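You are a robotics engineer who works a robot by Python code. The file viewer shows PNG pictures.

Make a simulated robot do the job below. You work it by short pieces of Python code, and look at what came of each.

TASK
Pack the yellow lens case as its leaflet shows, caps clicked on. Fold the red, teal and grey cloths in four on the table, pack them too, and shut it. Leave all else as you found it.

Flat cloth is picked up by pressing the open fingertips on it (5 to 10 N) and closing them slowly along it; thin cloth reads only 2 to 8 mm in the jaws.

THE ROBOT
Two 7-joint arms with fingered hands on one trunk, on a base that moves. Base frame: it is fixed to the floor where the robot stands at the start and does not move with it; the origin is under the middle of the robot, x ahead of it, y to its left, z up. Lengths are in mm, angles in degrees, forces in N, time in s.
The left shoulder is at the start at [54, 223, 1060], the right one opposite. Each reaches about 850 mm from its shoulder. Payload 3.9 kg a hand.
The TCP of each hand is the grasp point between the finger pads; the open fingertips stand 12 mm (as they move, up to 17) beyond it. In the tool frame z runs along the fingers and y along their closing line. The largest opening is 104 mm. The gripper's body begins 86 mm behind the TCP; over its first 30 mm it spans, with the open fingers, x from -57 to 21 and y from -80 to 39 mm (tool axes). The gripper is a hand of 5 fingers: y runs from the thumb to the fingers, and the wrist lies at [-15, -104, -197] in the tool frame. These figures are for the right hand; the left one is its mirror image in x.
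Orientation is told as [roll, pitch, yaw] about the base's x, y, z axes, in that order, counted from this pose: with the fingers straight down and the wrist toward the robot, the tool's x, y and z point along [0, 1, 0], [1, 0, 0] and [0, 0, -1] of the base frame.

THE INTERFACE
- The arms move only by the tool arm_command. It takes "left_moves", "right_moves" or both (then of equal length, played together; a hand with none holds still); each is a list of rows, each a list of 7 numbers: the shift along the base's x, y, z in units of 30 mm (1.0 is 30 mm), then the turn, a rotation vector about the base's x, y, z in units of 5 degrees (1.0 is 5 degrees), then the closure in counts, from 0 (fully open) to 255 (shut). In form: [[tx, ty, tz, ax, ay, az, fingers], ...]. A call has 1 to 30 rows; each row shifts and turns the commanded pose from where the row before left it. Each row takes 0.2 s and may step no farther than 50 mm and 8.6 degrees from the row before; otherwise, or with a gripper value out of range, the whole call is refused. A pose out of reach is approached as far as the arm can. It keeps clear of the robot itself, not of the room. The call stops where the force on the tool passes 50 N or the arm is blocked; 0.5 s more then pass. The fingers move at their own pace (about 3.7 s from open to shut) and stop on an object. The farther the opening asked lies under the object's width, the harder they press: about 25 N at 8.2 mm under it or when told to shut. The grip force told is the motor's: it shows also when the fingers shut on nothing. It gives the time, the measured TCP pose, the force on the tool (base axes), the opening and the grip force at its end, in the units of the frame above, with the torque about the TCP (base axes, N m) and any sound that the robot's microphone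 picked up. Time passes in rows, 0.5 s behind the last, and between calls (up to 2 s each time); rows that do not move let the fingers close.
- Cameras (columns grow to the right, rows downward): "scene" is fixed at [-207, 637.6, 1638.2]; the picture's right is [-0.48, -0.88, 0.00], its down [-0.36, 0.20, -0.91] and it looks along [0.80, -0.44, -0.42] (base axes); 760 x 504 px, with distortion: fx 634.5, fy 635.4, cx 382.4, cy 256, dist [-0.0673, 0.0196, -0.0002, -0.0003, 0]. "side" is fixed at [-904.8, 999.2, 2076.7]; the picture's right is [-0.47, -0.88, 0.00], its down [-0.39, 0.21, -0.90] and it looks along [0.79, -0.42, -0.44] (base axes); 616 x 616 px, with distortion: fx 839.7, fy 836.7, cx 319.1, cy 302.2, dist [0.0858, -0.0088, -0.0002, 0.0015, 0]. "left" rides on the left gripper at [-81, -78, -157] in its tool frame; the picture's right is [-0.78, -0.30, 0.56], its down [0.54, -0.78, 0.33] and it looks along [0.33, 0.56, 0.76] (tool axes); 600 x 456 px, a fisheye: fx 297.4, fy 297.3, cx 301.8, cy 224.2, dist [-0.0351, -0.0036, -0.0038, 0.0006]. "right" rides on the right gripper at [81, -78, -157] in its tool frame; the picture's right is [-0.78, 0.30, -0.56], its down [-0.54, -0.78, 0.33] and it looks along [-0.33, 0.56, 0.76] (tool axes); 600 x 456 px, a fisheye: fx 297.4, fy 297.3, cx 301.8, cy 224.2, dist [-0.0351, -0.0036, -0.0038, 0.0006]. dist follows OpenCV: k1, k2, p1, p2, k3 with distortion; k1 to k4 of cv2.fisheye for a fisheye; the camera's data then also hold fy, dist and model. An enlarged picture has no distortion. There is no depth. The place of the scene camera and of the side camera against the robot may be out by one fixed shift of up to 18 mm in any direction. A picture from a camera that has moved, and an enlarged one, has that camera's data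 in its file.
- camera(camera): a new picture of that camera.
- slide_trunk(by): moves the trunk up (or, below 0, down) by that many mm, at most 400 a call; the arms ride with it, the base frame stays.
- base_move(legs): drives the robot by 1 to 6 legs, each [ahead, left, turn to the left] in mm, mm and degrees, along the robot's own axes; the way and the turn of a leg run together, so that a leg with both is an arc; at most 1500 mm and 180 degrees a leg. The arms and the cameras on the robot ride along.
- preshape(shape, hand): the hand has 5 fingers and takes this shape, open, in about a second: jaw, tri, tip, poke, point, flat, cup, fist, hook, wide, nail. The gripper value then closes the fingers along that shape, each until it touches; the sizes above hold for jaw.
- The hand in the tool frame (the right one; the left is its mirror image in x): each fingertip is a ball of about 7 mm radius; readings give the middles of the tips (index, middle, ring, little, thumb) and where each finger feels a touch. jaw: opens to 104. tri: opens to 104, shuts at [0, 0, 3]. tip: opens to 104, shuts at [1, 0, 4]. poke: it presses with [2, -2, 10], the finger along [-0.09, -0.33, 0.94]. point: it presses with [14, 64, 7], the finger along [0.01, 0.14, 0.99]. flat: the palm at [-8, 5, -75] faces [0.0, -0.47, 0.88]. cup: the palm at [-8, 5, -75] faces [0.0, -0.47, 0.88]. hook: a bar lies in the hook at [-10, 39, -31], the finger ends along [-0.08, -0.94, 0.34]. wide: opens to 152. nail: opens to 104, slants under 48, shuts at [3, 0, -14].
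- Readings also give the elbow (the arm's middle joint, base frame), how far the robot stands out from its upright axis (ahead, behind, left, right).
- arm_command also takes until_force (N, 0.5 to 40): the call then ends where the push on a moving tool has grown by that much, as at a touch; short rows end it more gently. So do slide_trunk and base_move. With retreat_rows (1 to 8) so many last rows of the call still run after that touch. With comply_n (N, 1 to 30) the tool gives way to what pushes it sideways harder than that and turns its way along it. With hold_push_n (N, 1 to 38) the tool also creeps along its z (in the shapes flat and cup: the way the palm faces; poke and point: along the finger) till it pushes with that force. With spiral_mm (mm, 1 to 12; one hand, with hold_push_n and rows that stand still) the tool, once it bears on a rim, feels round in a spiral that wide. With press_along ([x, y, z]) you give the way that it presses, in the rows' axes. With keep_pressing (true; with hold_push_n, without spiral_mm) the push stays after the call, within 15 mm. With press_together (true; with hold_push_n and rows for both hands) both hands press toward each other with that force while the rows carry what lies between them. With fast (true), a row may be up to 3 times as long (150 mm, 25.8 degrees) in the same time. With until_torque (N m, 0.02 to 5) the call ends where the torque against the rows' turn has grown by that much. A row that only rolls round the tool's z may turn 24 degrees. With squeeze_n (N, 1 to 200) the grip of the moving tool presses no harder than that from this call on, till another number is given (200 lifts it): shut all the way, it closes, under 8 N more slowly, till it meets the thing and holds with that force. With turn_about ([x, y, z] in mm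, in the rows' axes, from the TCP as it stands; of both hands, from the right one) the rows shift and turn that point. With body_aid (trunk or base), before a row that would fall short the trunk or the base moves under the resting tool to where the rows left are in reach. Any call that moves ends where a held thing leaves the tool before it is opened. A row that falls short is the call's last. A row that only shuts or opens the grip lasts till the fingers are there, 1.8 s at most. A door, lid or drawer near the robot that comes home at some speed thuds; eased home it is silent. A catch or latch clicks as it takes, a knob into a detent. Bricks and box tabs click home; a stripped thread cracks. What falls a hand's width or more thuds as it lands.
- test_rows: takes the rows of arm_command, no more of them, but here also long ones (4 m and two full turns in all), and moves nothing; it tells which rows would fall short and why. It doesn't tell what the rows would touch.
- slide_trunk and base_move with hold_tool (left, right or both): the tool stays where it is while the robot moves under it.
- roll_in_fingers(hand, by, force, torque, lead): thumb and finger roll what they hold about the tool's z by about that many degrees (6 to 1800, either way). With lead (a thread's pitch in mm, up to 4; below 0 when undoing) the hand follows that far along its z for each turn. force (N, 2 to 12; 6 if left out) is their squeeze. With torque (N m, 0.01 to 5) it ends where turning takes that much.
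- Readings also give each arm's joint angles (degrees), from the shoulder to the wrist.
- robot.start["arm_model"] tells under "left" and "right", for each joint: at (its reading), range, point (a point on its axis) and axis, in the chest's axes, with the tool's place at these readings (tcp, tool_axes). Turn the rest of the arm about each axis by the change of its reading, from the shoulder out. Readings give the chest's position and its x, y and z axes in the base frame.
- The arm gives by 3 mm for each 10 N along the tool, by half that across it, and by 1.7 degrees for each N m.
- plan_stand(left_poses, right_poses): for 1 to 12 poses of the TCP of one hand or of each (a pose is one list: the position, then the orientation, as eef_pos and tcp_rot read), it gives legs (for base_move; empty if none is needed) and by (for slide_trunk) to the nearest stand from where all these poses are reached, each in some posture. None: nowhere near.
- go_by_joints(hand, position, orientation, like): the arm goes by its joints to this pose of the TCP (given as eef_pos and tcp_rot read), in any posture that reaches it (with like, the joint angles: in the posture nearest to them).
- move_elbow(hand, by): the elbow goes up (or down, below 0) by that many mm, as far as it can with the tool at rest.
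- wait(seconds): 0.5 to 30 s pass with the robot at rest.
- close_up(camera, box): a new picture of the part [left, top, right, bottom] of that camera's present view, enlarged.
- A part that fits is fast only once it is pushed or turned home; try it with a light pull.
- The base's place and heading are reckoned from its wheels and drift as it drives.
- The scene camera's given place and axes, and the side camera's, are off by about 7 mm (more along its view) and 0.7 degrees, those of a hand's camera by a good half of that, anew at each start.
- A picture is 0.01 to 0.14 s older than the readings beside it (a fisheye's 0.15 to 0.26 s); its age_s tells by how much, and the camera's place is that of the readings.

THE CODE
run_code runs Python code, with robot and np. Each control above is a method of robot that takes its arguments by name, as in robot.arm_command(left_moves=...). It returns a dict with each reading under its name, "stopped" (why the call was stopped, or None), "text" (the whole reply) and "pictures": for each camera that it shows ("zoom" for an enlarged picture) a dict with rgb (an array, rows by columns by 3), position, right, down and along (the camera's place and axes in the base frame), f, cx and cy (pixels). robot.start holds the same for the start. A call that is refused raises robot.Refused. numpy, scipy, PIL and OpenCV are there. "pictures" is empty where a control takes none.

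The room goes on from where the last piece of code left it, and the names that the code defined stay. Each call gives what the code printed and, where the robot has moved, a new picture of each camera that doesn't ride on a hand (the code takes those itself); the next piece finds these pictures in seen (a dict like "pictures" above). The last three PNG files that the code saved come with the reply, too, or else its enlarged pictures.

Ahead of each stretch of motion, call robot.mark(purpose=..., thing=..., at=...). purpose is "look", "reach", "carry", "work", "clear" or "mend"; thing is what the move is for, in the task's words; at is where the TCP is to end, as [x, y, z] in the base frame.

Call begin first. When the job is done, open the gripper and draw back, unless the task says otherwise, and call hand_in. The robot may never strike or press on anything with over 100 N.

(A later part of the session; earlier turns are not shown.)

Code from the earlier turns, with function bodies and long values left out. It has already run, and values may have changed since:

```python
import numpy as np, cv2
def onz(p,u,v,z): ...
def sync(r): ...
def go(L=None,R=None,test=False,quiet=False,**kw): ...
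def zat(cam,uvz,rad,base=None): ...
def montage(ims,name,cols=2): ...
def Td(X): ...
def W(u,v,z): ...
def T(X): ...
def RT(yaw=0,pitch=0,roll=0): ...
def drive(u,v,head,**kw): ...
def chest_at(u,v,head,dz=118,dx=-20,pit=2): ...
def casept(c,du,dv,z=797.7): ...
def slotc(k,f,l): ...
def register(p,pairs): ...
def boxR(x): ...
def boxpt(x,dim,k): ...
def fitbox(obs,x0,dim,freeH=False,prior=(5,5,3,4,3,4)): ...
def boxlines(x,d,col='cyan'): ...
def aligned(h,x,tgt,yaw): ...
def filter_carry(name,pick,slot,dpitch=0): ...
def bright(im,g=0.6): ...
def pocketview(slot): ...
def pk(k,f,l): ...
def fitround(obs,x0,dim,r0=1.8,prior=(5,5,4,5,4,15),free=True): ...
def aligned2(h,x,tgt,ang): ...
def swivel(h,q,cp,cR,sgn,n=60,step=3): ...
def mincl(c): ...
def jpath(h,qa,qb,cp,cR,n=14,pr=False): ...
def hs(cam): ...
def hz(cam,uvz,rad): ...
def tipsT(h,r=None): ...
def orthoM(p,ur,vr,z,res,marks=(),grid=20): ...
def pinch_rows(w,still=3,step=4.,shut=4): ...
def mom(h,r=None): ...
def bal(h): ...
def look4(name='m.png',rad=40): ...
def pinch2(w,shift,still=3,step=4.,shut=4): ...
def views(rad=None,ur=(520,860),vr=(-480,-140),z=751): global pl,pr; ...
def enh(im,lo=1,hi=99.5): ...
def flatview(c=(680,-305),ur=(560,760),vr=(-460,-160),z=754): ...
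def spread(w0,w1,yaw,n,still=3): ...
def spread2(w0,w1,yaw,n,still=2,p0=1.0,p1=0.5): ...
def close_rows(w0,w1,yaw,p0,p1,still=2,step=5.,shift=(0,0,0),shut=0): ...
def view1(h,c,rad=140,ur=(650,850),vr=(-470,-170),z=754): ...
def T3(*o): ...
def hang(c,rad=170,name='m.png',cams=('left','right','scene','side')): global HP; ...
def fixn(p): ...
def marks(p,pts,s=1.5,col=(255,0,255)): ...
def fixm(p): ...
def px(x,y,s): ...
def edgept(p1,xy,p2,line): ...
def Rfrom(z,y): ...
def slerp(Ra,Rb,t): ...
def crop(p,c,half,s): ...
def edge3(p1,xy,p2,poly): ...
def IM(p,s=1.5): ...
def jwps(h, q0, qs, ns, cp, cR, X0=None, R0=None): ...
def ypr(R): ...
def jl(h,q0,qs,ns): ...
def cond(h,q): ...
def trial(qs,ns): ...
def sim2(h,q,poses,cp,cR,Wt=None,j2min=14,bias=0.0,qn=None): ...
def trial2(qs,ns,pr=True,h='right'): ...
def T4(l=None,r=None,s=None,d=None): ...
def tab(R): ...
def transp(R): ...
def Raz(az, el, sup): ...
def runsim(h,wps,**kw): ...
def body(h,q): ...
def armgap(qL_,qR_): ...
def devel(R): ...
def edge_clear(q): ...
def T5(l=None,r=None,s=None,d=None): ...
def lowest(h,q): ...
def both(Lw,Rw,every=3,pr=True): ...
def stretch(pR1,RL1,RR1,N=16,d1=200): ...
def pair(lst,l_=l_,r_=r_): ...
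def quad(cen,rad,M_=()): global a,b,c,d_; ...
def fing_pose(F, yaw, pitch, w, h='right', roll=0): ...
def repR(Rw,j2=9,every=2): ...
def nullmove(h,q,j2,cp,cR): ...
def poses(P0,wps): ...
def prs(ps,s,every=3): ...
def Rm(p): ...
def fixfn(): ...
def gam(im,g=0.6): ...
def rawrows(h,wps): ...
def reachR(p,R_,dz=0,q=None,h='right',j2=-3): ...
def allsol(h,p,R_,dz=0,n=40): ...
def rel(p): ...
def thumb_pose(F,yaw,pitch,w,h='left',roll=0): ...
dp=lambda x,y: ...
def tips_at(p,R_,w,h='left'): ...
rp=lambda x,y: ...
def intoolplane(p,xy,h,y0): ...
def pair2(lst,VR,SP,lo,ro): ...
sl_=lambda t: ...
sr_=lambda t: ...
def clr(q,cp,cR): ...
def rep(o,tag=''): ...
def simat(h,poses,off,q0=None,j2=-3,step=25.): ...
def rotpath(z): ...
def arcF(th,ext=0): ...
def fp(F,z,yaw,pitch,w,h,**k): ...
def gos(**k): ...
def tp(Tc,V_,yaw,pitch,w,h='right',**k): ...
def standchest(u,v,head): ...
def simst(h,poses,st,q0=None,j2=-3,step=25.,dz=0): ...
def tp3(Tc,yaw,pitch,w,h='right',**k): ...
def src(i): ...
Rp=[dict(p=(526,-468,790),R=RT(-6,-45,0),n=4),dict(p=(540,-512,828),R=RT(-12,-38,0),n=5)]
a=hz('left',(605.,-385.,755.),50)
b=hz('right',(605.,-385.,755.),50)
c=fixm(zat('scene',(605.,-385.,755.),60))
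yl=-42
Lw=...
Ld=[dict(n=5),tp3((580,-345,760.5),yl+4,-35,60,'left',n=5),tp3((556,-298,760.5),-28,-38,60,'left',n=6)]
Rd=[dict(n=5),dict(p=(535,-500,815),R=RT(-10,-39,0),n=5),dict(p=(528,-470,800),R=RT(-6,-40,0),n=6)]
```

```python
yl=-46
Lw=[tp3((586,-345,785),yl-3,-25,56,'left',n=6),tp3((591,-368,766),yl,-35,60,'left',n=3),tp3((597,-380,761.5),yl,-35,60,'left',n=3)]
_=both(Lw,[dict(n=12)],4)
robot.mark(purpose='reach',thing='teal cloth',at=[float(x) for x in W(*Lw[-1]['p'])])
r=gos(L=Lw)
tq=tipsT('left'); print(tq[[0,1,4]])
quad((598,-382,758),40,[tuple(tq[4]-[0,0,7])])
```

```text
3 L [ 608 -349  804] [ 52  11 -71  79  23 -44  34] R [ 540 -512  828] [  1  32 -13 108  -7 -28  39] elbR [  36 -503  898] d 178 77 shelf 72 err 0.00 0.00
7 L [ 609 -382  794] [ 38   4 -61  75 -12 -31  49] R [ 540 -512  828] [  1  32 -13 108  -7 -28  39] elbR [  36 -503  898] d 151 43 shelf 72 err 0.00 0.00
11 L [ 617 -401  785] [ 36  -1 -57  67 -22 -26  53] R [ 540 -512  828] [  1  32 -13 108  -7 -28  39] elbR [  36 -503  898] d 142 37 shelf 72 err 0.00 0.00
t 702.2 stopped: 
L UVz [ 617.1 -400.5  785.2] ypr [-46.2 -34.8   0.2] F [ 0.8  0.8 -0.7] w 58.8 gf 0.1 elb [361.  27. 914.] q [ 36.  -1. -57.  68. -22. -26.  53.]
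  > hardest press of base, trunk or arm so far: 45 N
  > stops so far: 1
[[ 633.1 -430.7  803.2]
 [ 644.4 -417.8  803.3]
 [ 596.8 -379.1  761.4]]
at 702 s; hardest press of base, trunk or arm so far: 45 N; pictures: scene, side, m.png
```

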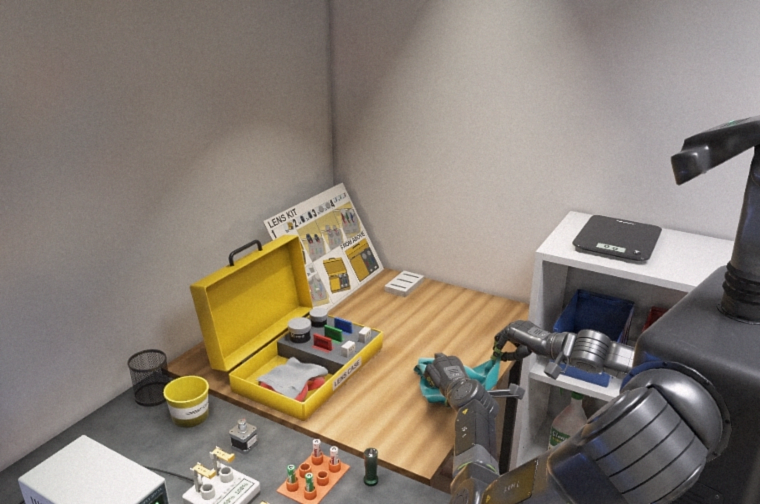

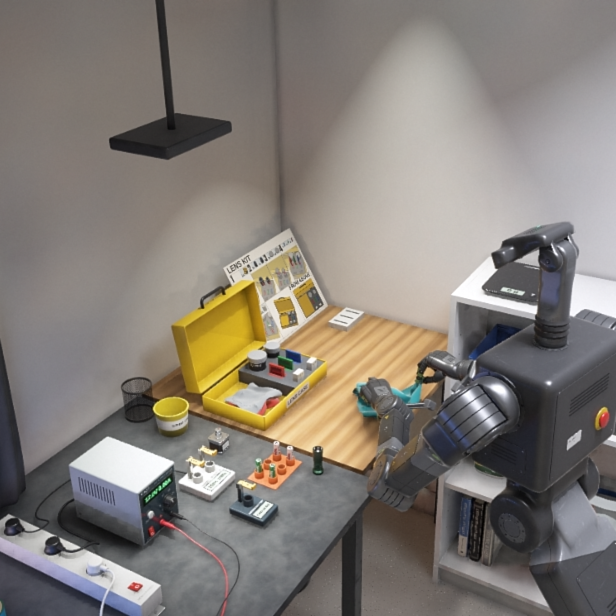

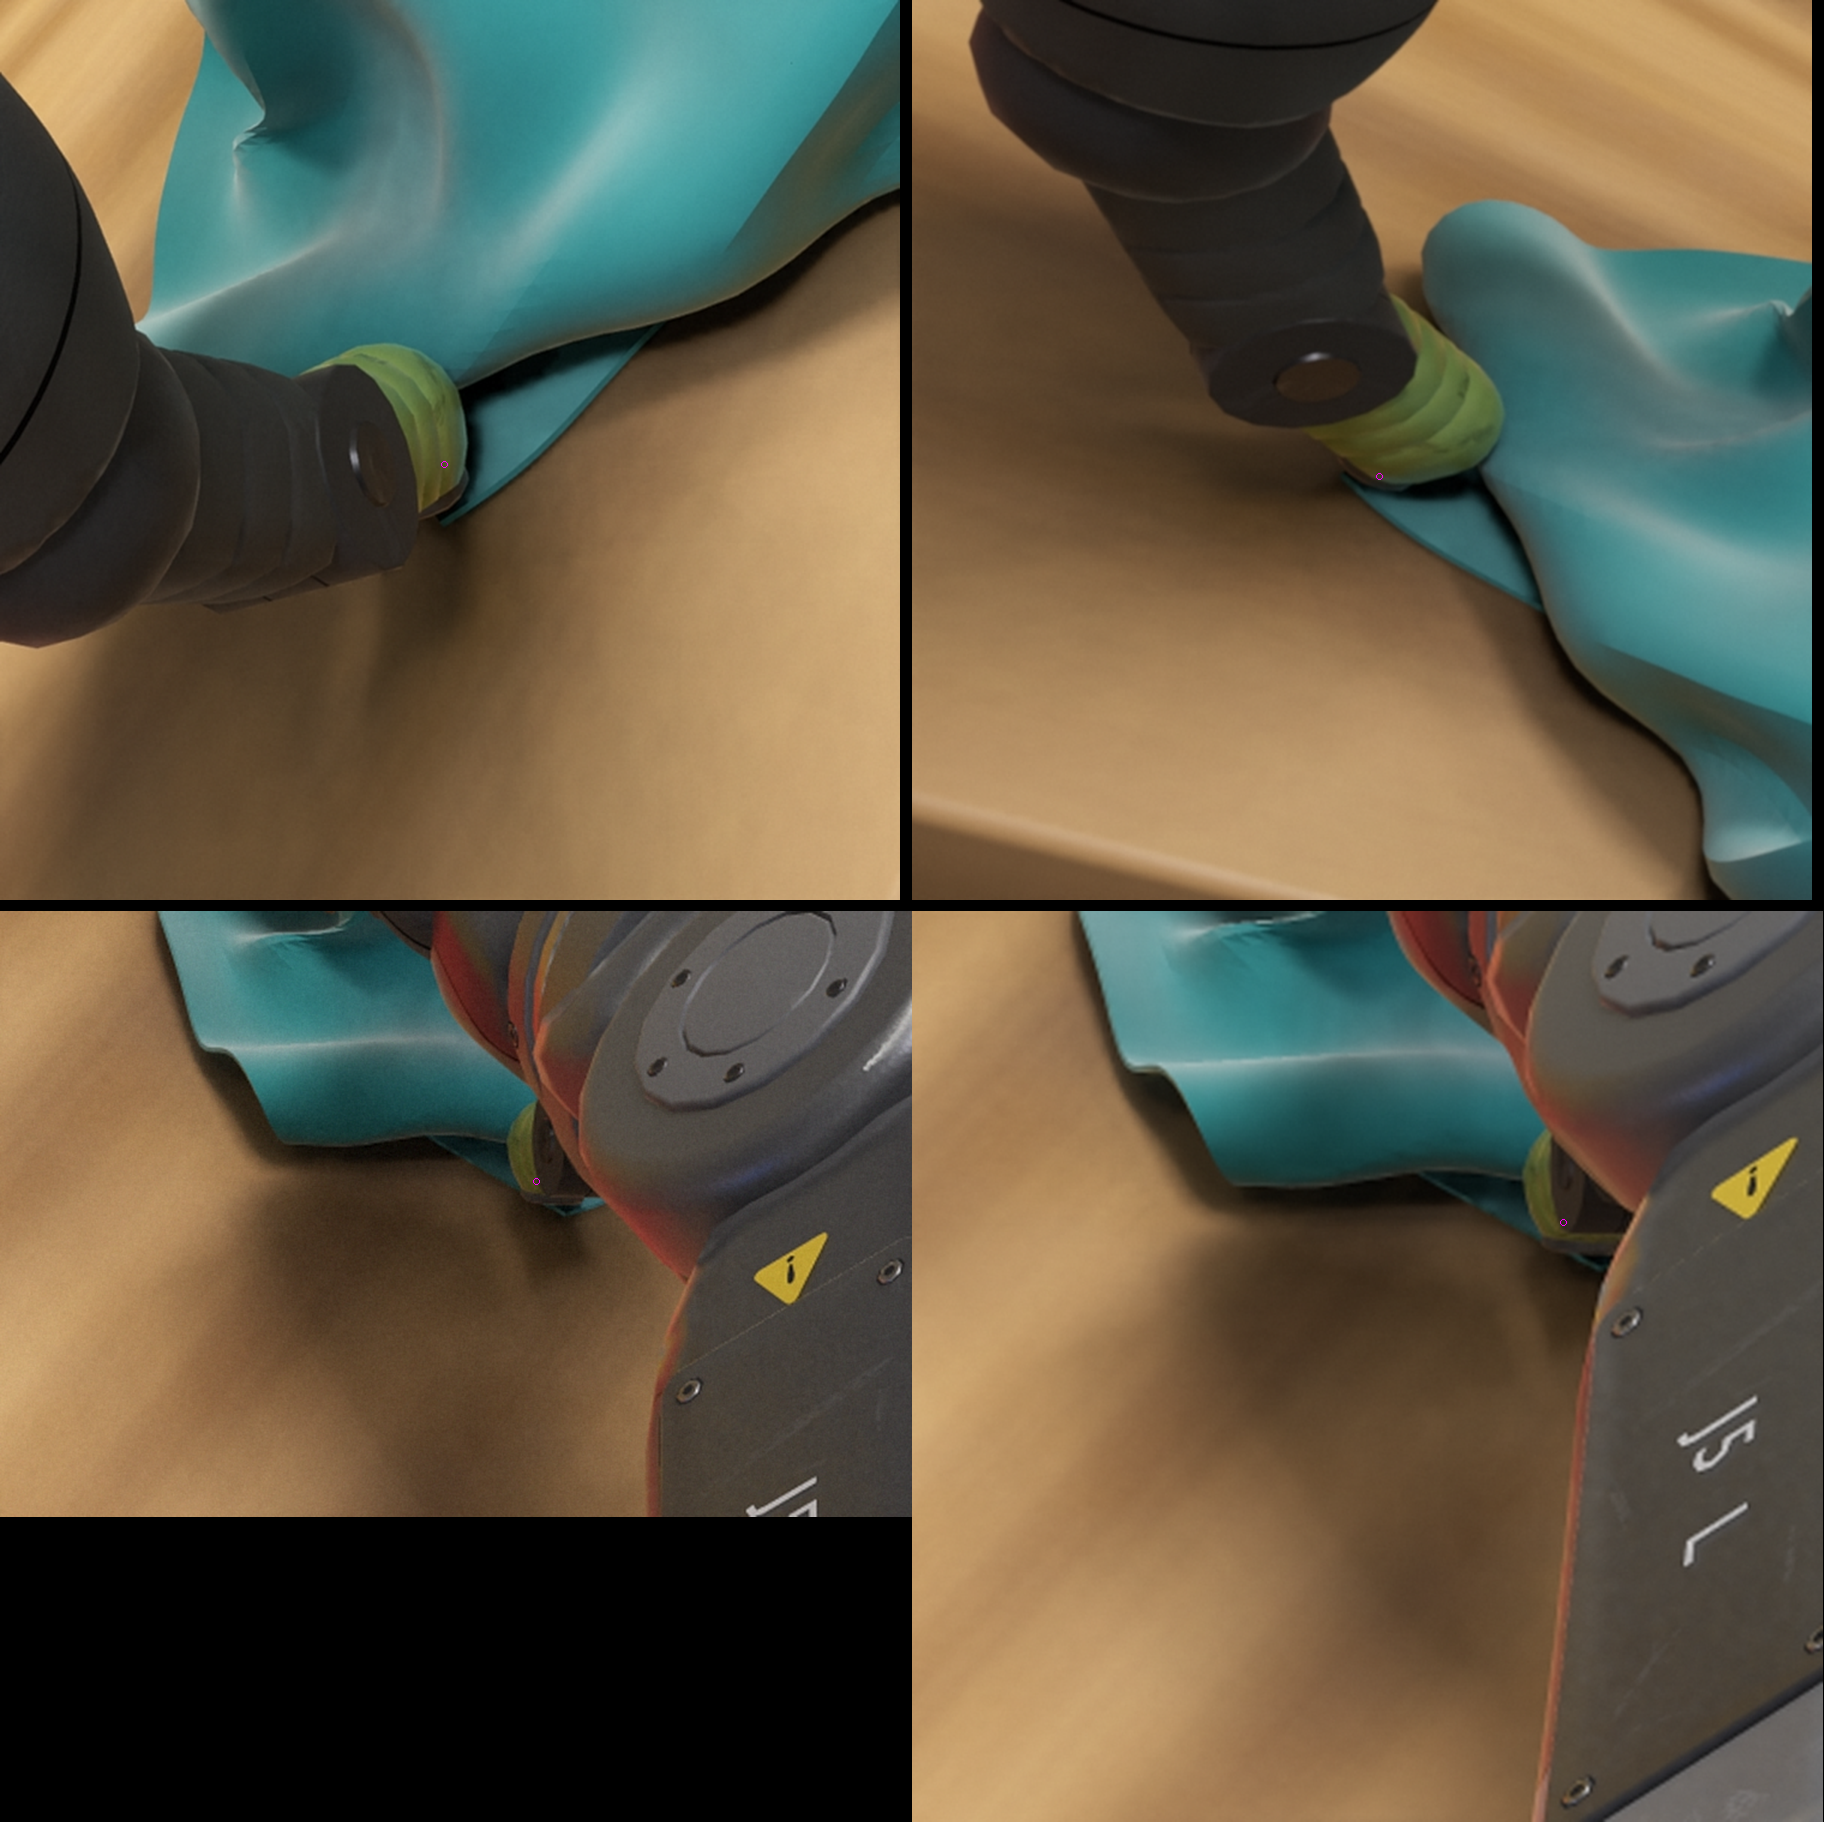

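```python
Ld=[tp3((598.7,-383.5,760.5),yl,-33,60,'left',n=2),dict(n=4),tp3((561,-345,760.5),yl+5,-33,60,'left',n=7)]
robot.mark(purpose='work',thing='teal cloth',at=[float(x) for x in W(*Ld[-1]['p'])])
r=gos(L=Ld[:1])
r=gos(L=Ld[1:],hold_push_n=5,press_along=[0,0,-1]); sync(r)
tq=tipsT('left'); print(tq[[0,1,4]])
quad((590,-400,765),100,[tuple(tq[4]-[0,0,7])])
```

```text
t 703.1 stopped: 
L UVz [ 619.2 -404.1  783. ] ypr [-46.  -32.9   0. ] F [ 0.8  1.1 -0.4] w 58.8 gf 0.1 elb [369.  22. 921.] q [ 38.  -1. -59.  66. -18. -27.  52.]
  > hardest press of base, trunk or arm so far: 45 N
  > stops so far: 1
t 705.8 stopped: 
L UVz [ 583.6 -365.1  782.4] ypr [-41.  -33.2  -0.1] F [ 2.3 -0.8  5.9] w 60.9 gf 0.0 elb [329.  55. 890.] q [ 28.   3. -56.  81. -26. -36.  52.]
  > left_touch: [-, -, -, -, [-3.6, -41.2, 11.7]]
  > hardest press of base, trunk or arm so far: 45 N
  > stops so far: 1
[[ 602.6 -394.1  799.5]
 [ 612.8 -380.3  799.6]
 [ 561.8 -346.3  759.6]]
at 706 s; hardest press of base, trunk or arm so far: 45 N; pictures: scene, side, m.png
```

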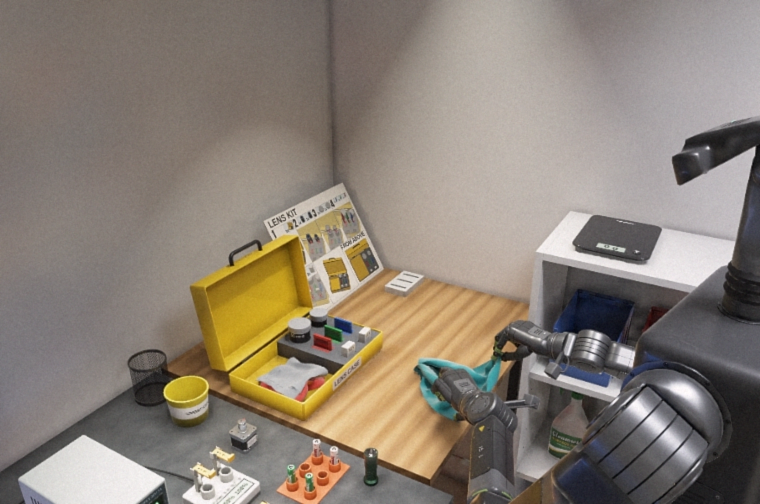

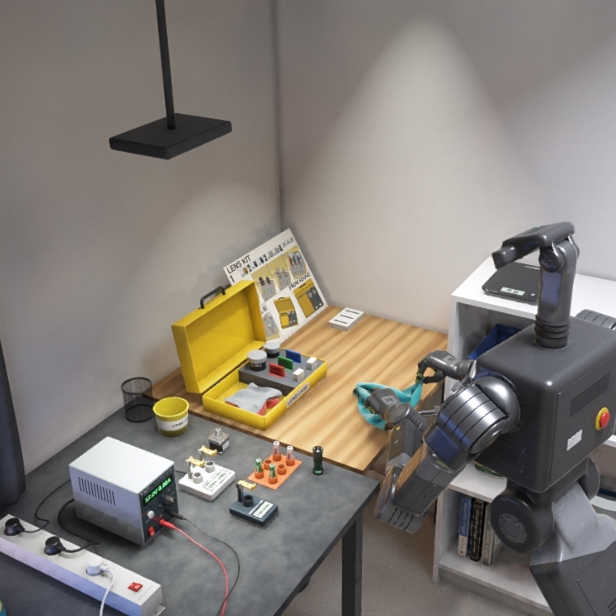

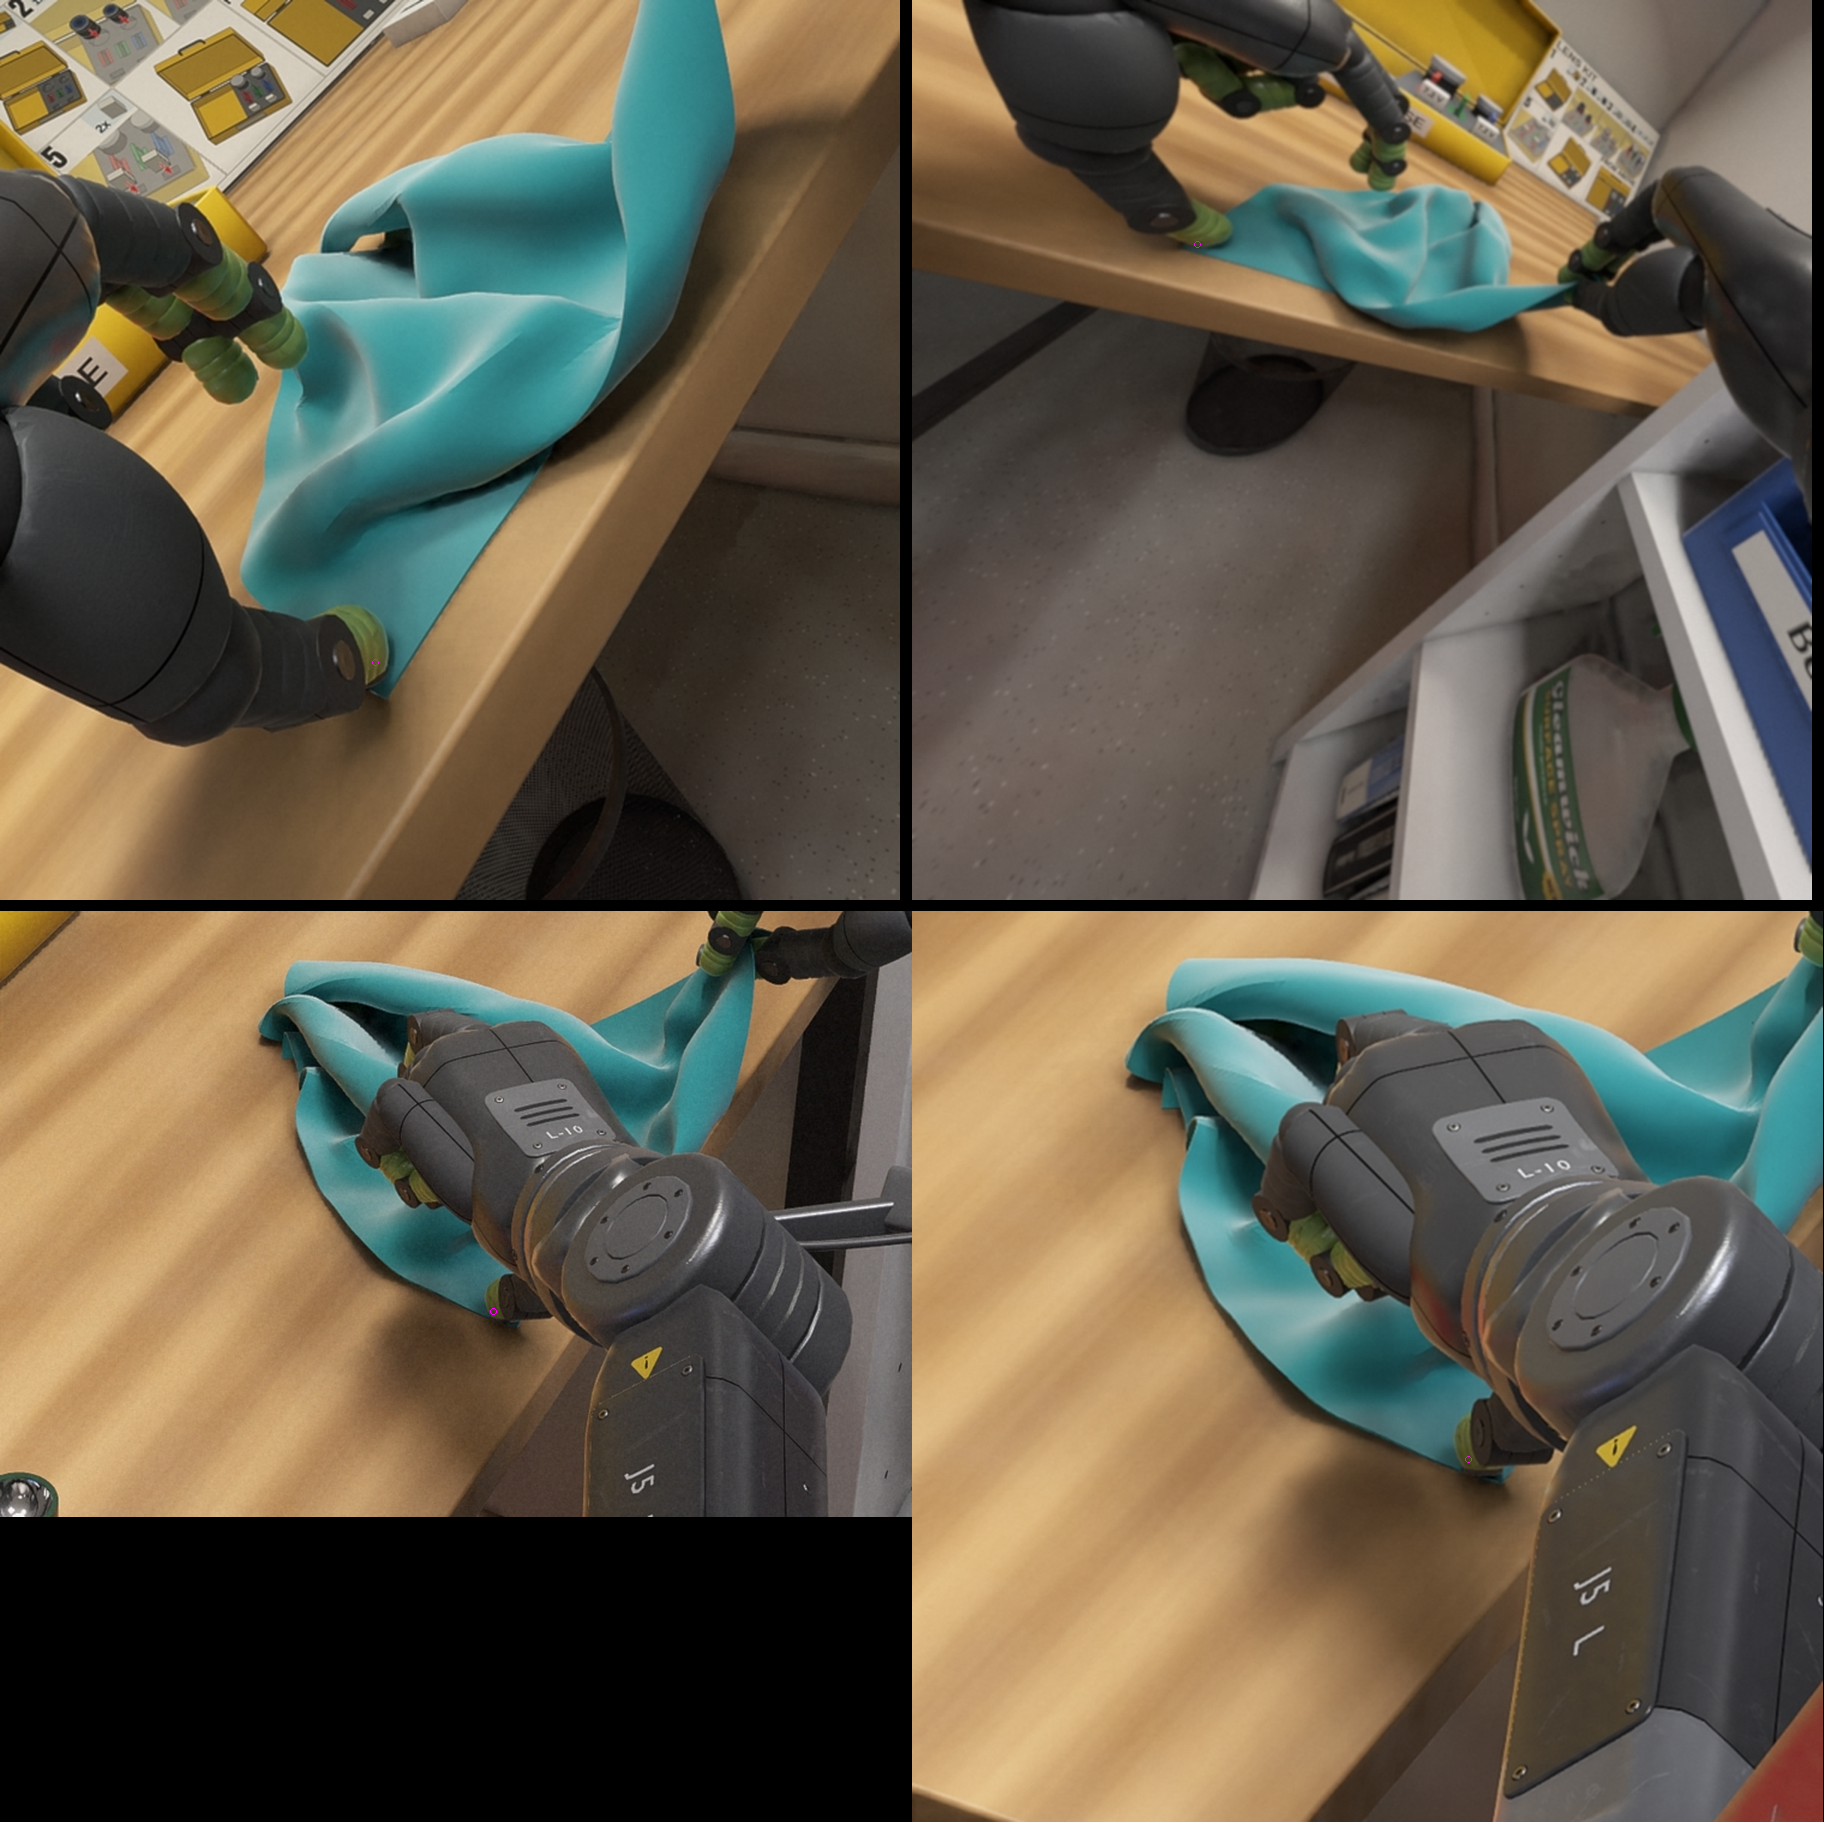

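```python
Ld=[tp3((542,-306,759.6),-33,-33,60,'left',n=7)]
Rd=[dict(p=(534,-494,803),R=RT(-9,-38,0),n=7)]
_=both(Ld,Rd,3)
robot.mark(purpose='work',thing='teal cloth',at=[float(x) for x in W(*Ld[-1]['p'])])
r=gos(L=Ld,R=Rd)
tq=tipsT('left'); print(tq[[0,1,4]])
quad((575,-370,765),100,[tuple(tq[4]-[0,0,7])])
```

```text
2 L [ 576 -347  782] [ 24   3 -54  84 -29 -39  54] R [ 536 -504  817] [  0  32 -14 107  -7 -26  39] elbR [  31 -501  897] d 166 37 shelf 74 err 0.00 0.00
5 L [ 569 -328  782] [ 21   4 -53  88 -33 -42  55] R [ 535 -497  806] [ -1  31 -14 106  -8 -24  38] elbR [  29 -496  895] d 174 38 shelf 79 err 0.00 0.00
6 L [ 567 -322  782] [ 20   4 -53  90 -34 -44  55] R [ 534 -494  803] [ -1  30 -14 105  -8 -23  38] elbR [  28 -494  894] d 176 38 shelf 81 err 0.00 0.00
t 708.5 stopped: 
L UVz [ 565.7 -321.2  780.2] ypr [-32.9 -32.8   0.1] F [ 0.1 -0.1  2.9] w 59.8 gf 0.1 elb [290.  75. 871.] q [ 19.   4. -52.  90. -34. -44.  55.]
R UVz [ 535.2 -493.3  803.4] ypr [ -9.3 -38.2   0. ] F [-0.   0.7  0.6] w 0.0 gf 19.8 elb [  29. -490.  894.] q [ -1.  30. -14. 106.  -9. -23.  38.]
  > left_touch: [-, -, -, -, [-3.7, -39.6, 10.0]]
  > hardest press of base, trunk or arm so far: 45 N
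  > stops so far: 1
[[ 588.8 -347.3  797. ]
 [ 596.9 -332.1  797.2]
 [ 540.1 -304.9  759.5]]
at 709 s; hardest press of base, trunk or arm so far: 45 N; pictures: scene, side, m.png
```

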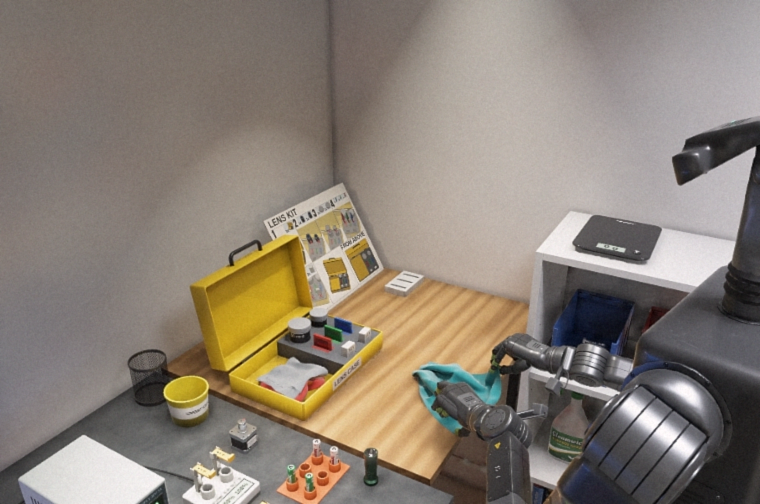

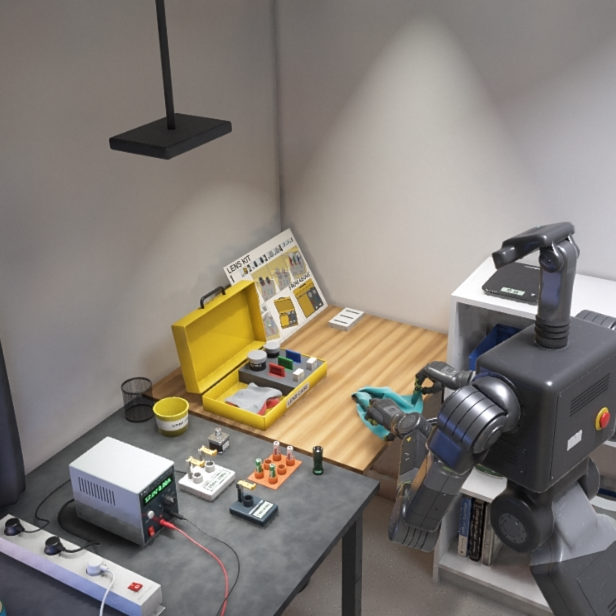

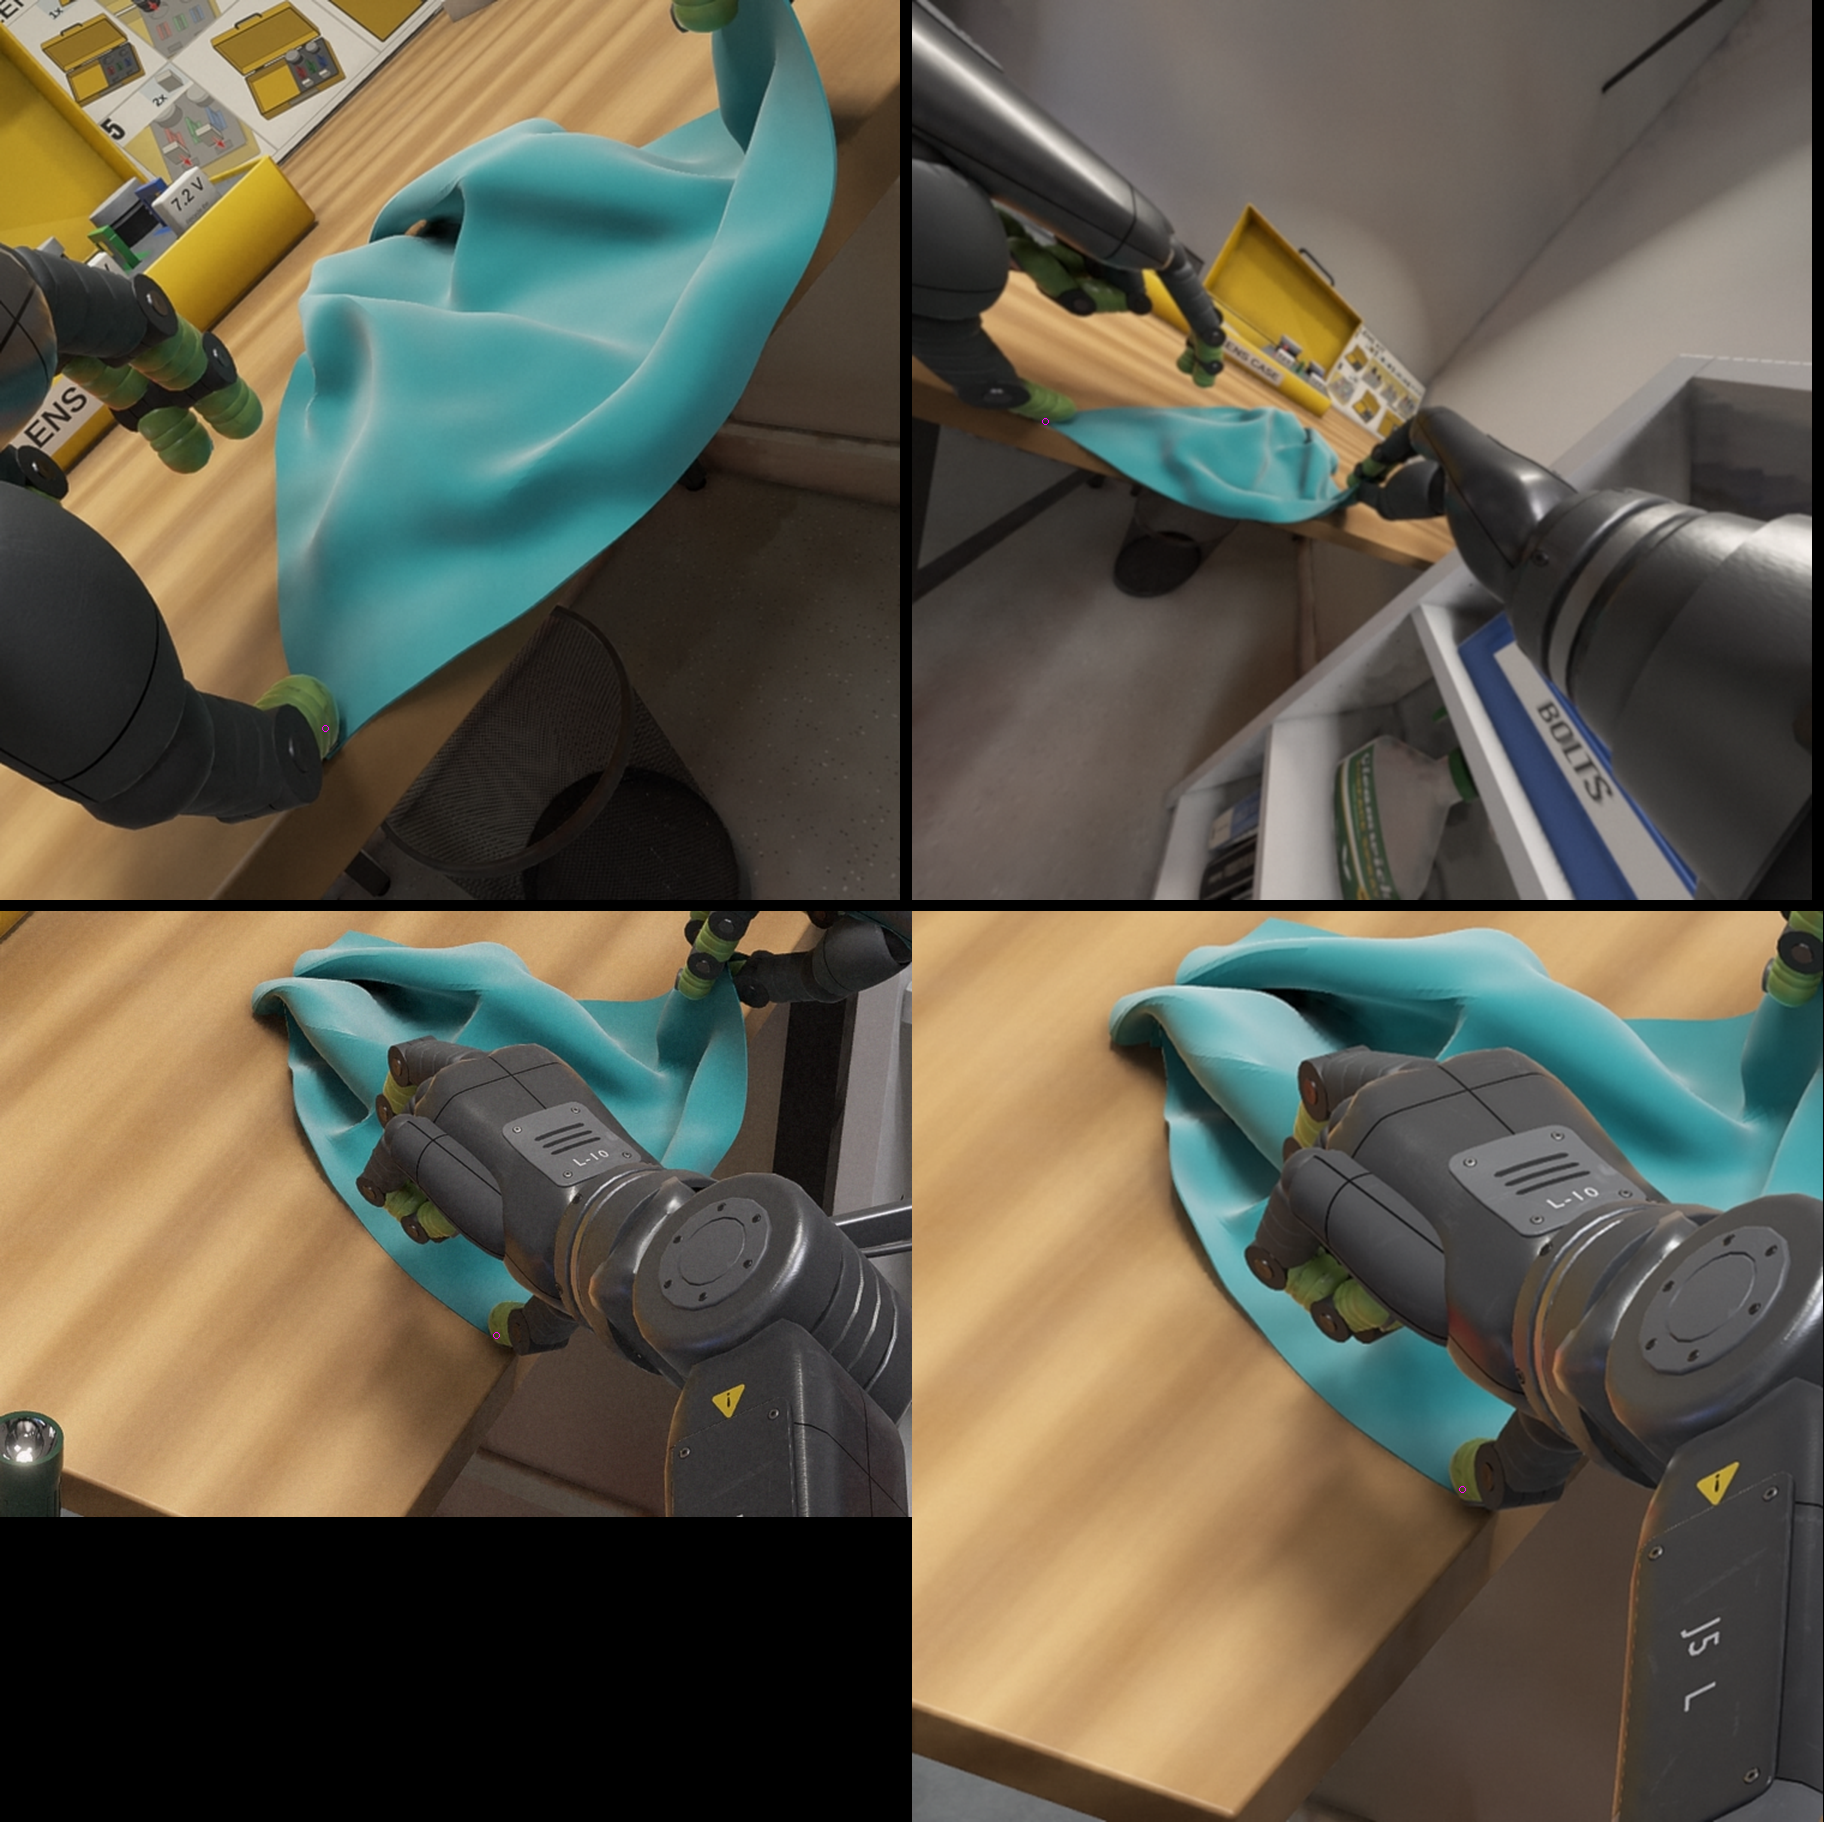

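```python
for nm,(x,y),z in [('f0',(345,738),752),('f1',(400,695),751),('f2',(480,643),750),('f3',(600,560),748),('l0',(290,675),752),('l1',(280,620),752),('l2',(277,520),754),('l3',(275,440),756)]:
    print(nm,np.round(T(onz(a,*px(x,y,1.5),z)),0))
montage([orthoM(p_,(490,720),(-500,-270),752,0.3) for p_ in (a,c)],'o.png')
```

```text
f0 [ 534. -306.  752.]
f1 [ 531. -320.  751.]
f2 [ 524. -338.  750.]
f3 [ 516. -366.  748.]
l0 [ 563. -308.  752.]
l1 [ 582. -316.  752.]
l2 [ 617. -338.  754.]
l3 [ 654. -361.  756.]
at 709 s; hardest press of base, trunk or arm so far: 45 N; pictures: o.png
```

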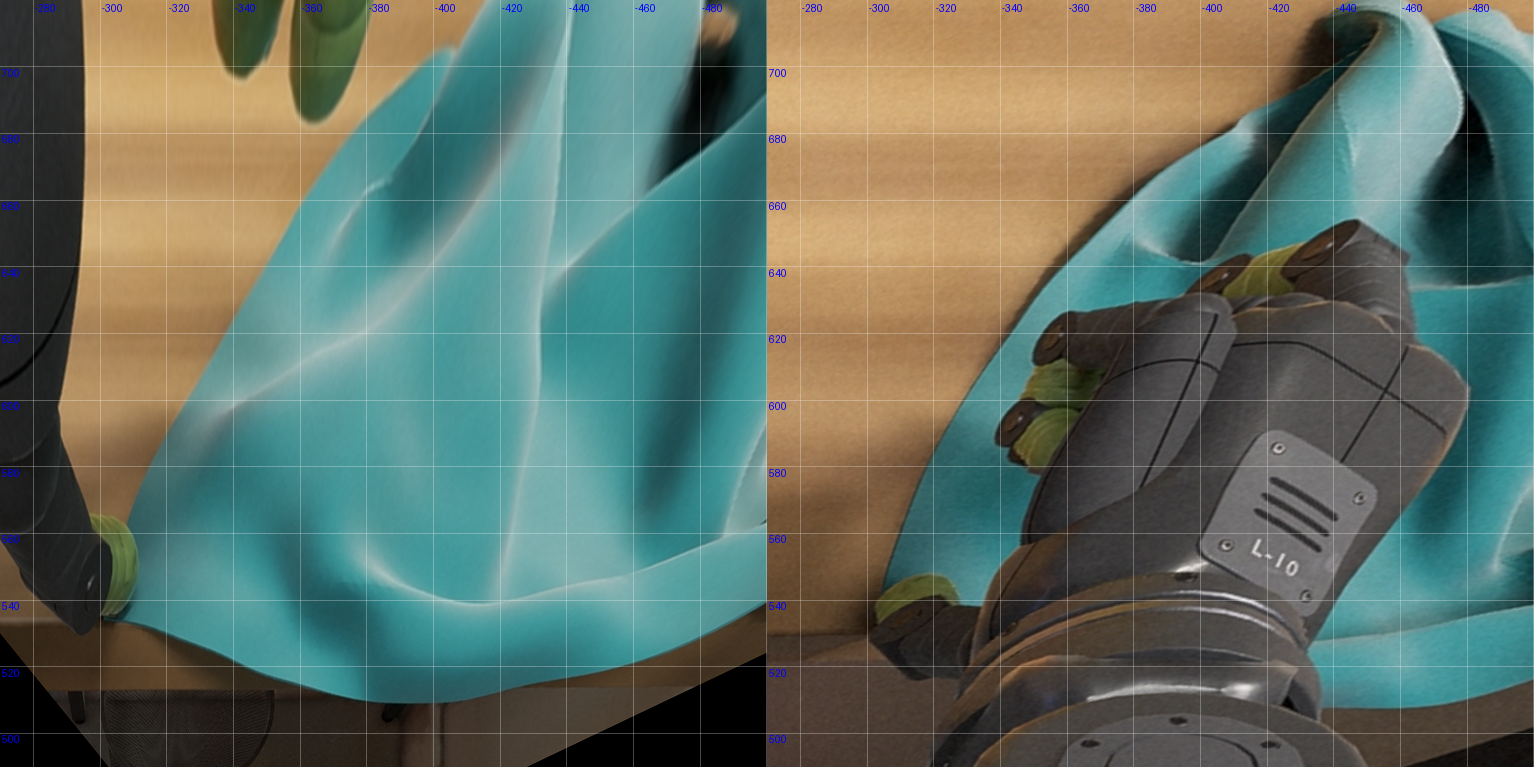

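```python
yl=-25
Lw=[tp3((531,-303,765),-31,-34,60,'left',n=2),tp3((514,-305,752),-28,-40,58,'left',n=2),fp((559,-330),764,yl,-48,58,'left',n=4)]
Ld=[dict(n=5),fp((542,-328),764,yl,-48,58,'left',n=4)]
Lc=[fp((540,-327.5),757,yl,-48,36,'left',n=5),fp((537.5,-327),757,yl,-48,16,'left',n=4),fp((534,-326),762.5,yl,-48,3,'left',n=4)]
_=both(Lw+Ld+Lc,[dict(n=1)],3)
t=go(L=Lw+Ld+Lc,test=True)
```

```text
2 L [ 546 -317  783] [ 14   2 -52  91 -47 -43  62] R [ 534 -494  803] [ -1  30 -14 105  -8 -23  38] elbR [  28 -494  894] d 178 39 shelf 81 err 0.00 0.00
5 L [ 535 -319  759] [ 10   0 -52  83 -72 -40  82] R [ 534 -494  803] [ -1  30 -14 105  -8 -23  38] elbR [  28 -494  894] d 181 58 shelf 81 err 0.00 0.00
8 L [ 533 -321  740] [ 11  -1 -55  76 -85 -43  97] R [ 534 -494  803] [ -1  30 -14 105  -8 -23  38] elbR [  28 -494  894] d 184 78 shelf 81 err 0.00 0.00
11 L [ 533 -321  740] [ 11  -1 -55  76 -85 -43  97] R [ 534 -494  803] [ -1  30 -14 105  -8 -23  38] elbR [  28 -494  894] d 184 78 shelf 81 err 0.00 0.00
14 L [ 525 -320  740] [ 10  -1 -55  77 -85 -44  97] R [ 534 -494  803] [ -1  30 -14 105  -8 -23  38] elbR [  28 -494  894] d 185 81 shelf 81 err 0.00 0.00
17 L [ 517 -319  740] [  9  -1 -56  78 -86 -44  97] R [ 534 -494  803] [ -1  30 -14 105  -8 -23  38] elbR [  28 -494  894] d 186 85 shelf 81 err 0.00 0.00
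20 L [ 520 -321  741] [  9  -1 -55  77 -86 -44  97] R [ 534 -494  803] [ -1  30 -14 105  -8 -23  38] elbR [  28 -494  894] d 184 82 shelf 81 err 0.00 0.00
23 L [ 523 -323  745] [  9  -1 -55  78 -85 -44  96] R [ 534 -494  803] [ -1  30 -14 105  -8 -23  38] elbR [  28 -494  894] d 181 77 shelf 81 err 0.00 0.00
26 L [ 525 -324  751] [  9  -1 -55  79 -84 -44  94] R [ 534 -494  803] [ -1  30 -14 105  -8 -23  38] elbR [  28 -494  894] d 178 71 shelf 81 err 0.00 0.00
29 L [ 525 -325  759] [  9  -1 -54  80 -83 -43  92] R [ 534 -494  803] [ -1  30 -14 105  -8 -23  38] elbR [  28 -494  894] d 175 65 shelf 81 err 0.00 0.00
30 rows: every row is in reach
left fingertips at the last pose, as now bent (base frame): [[650.0, -14.0, 779.0], [648.0, 3.0, 779.0], [573.0, 11.0, 786.0], [566.0, 21.0, 790.0], [597.0, -11.0, 726.0]]
at 709 s; hardest press of base, trunk or arm so far: 45 N; pictures: scene, side
```

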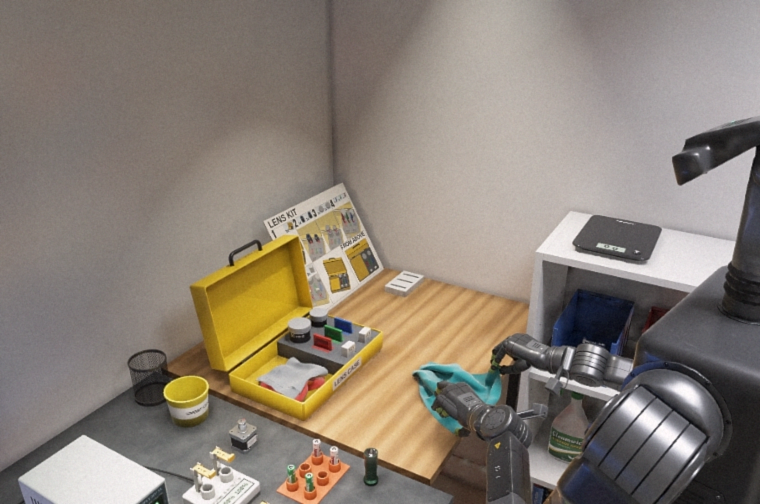

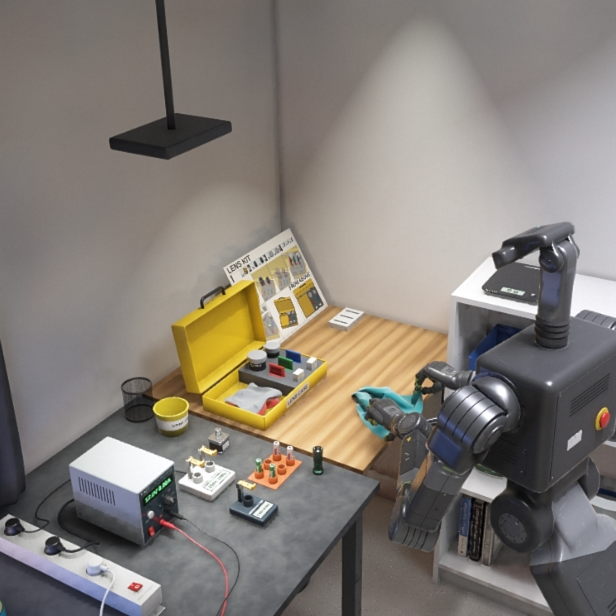

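```python
yl=-25; pl=-44
Lw=[tp3((533,-303,766),-31,-34,60,'left',n=2),tp3((512,-304,752),-28,-39,58,'left',n=2),fp((559,-330),764,yl,pl,58,'left',n=4)]
Ld=[dict(n=5),fp((542,-328),764,yl,pl,58,'left',n=4)]
robot.mark(purpose='reach',thing='teal cloth',at=[float(x) for x in W(*Ld[-1]['p'])])
r=gos(L=Lw)
r=gos(L=Ld,hold_push_n=4.5,press_along=[0,0,-1]); sync(r)
tq=tipsT('left'); print(tq[[0,1,4]])
quad((535,-330,752),55)
```

```text
t 710.7 stopped: 
L UVz [ 531.2 -318.9  737.5] ypr [-25.2 -43.9   0.2] F [ 0.6  1.3 -0.9] w 57.4 gf 0.0 elb [230.  61. 858.] q [ 10.  -1. -54.  79. -77. -42.  89.]
  > hardest press of base, trunk or arm so far: 45 N
  > stops so far: 1
t 713.1 stopped: 
L UVz [ 515.4 -317.1  733.9] ypr [-25.  -44.5   0.1] F [2.4 1.4 5.6] w 58.1 gf 0.0 elb [221.  65. 856.] q [  8.  -1. -55.  79. -80. -44.  91.]
  > left_touch: [[-8.6, 31.7, 9.0], -, -, -, -]
  > hardest press of base, trunk or arm so far: 45 N
  > stops so far: 1
[[ 538.1 -336.3  755.8]
 [ 544.8 -322.3  756.6]
 [ 493.9 -307.4  706.2]]
at 714 s; hardest press of base, trunk or arm so far: 45 N; pictures: scene, side, m.png
```

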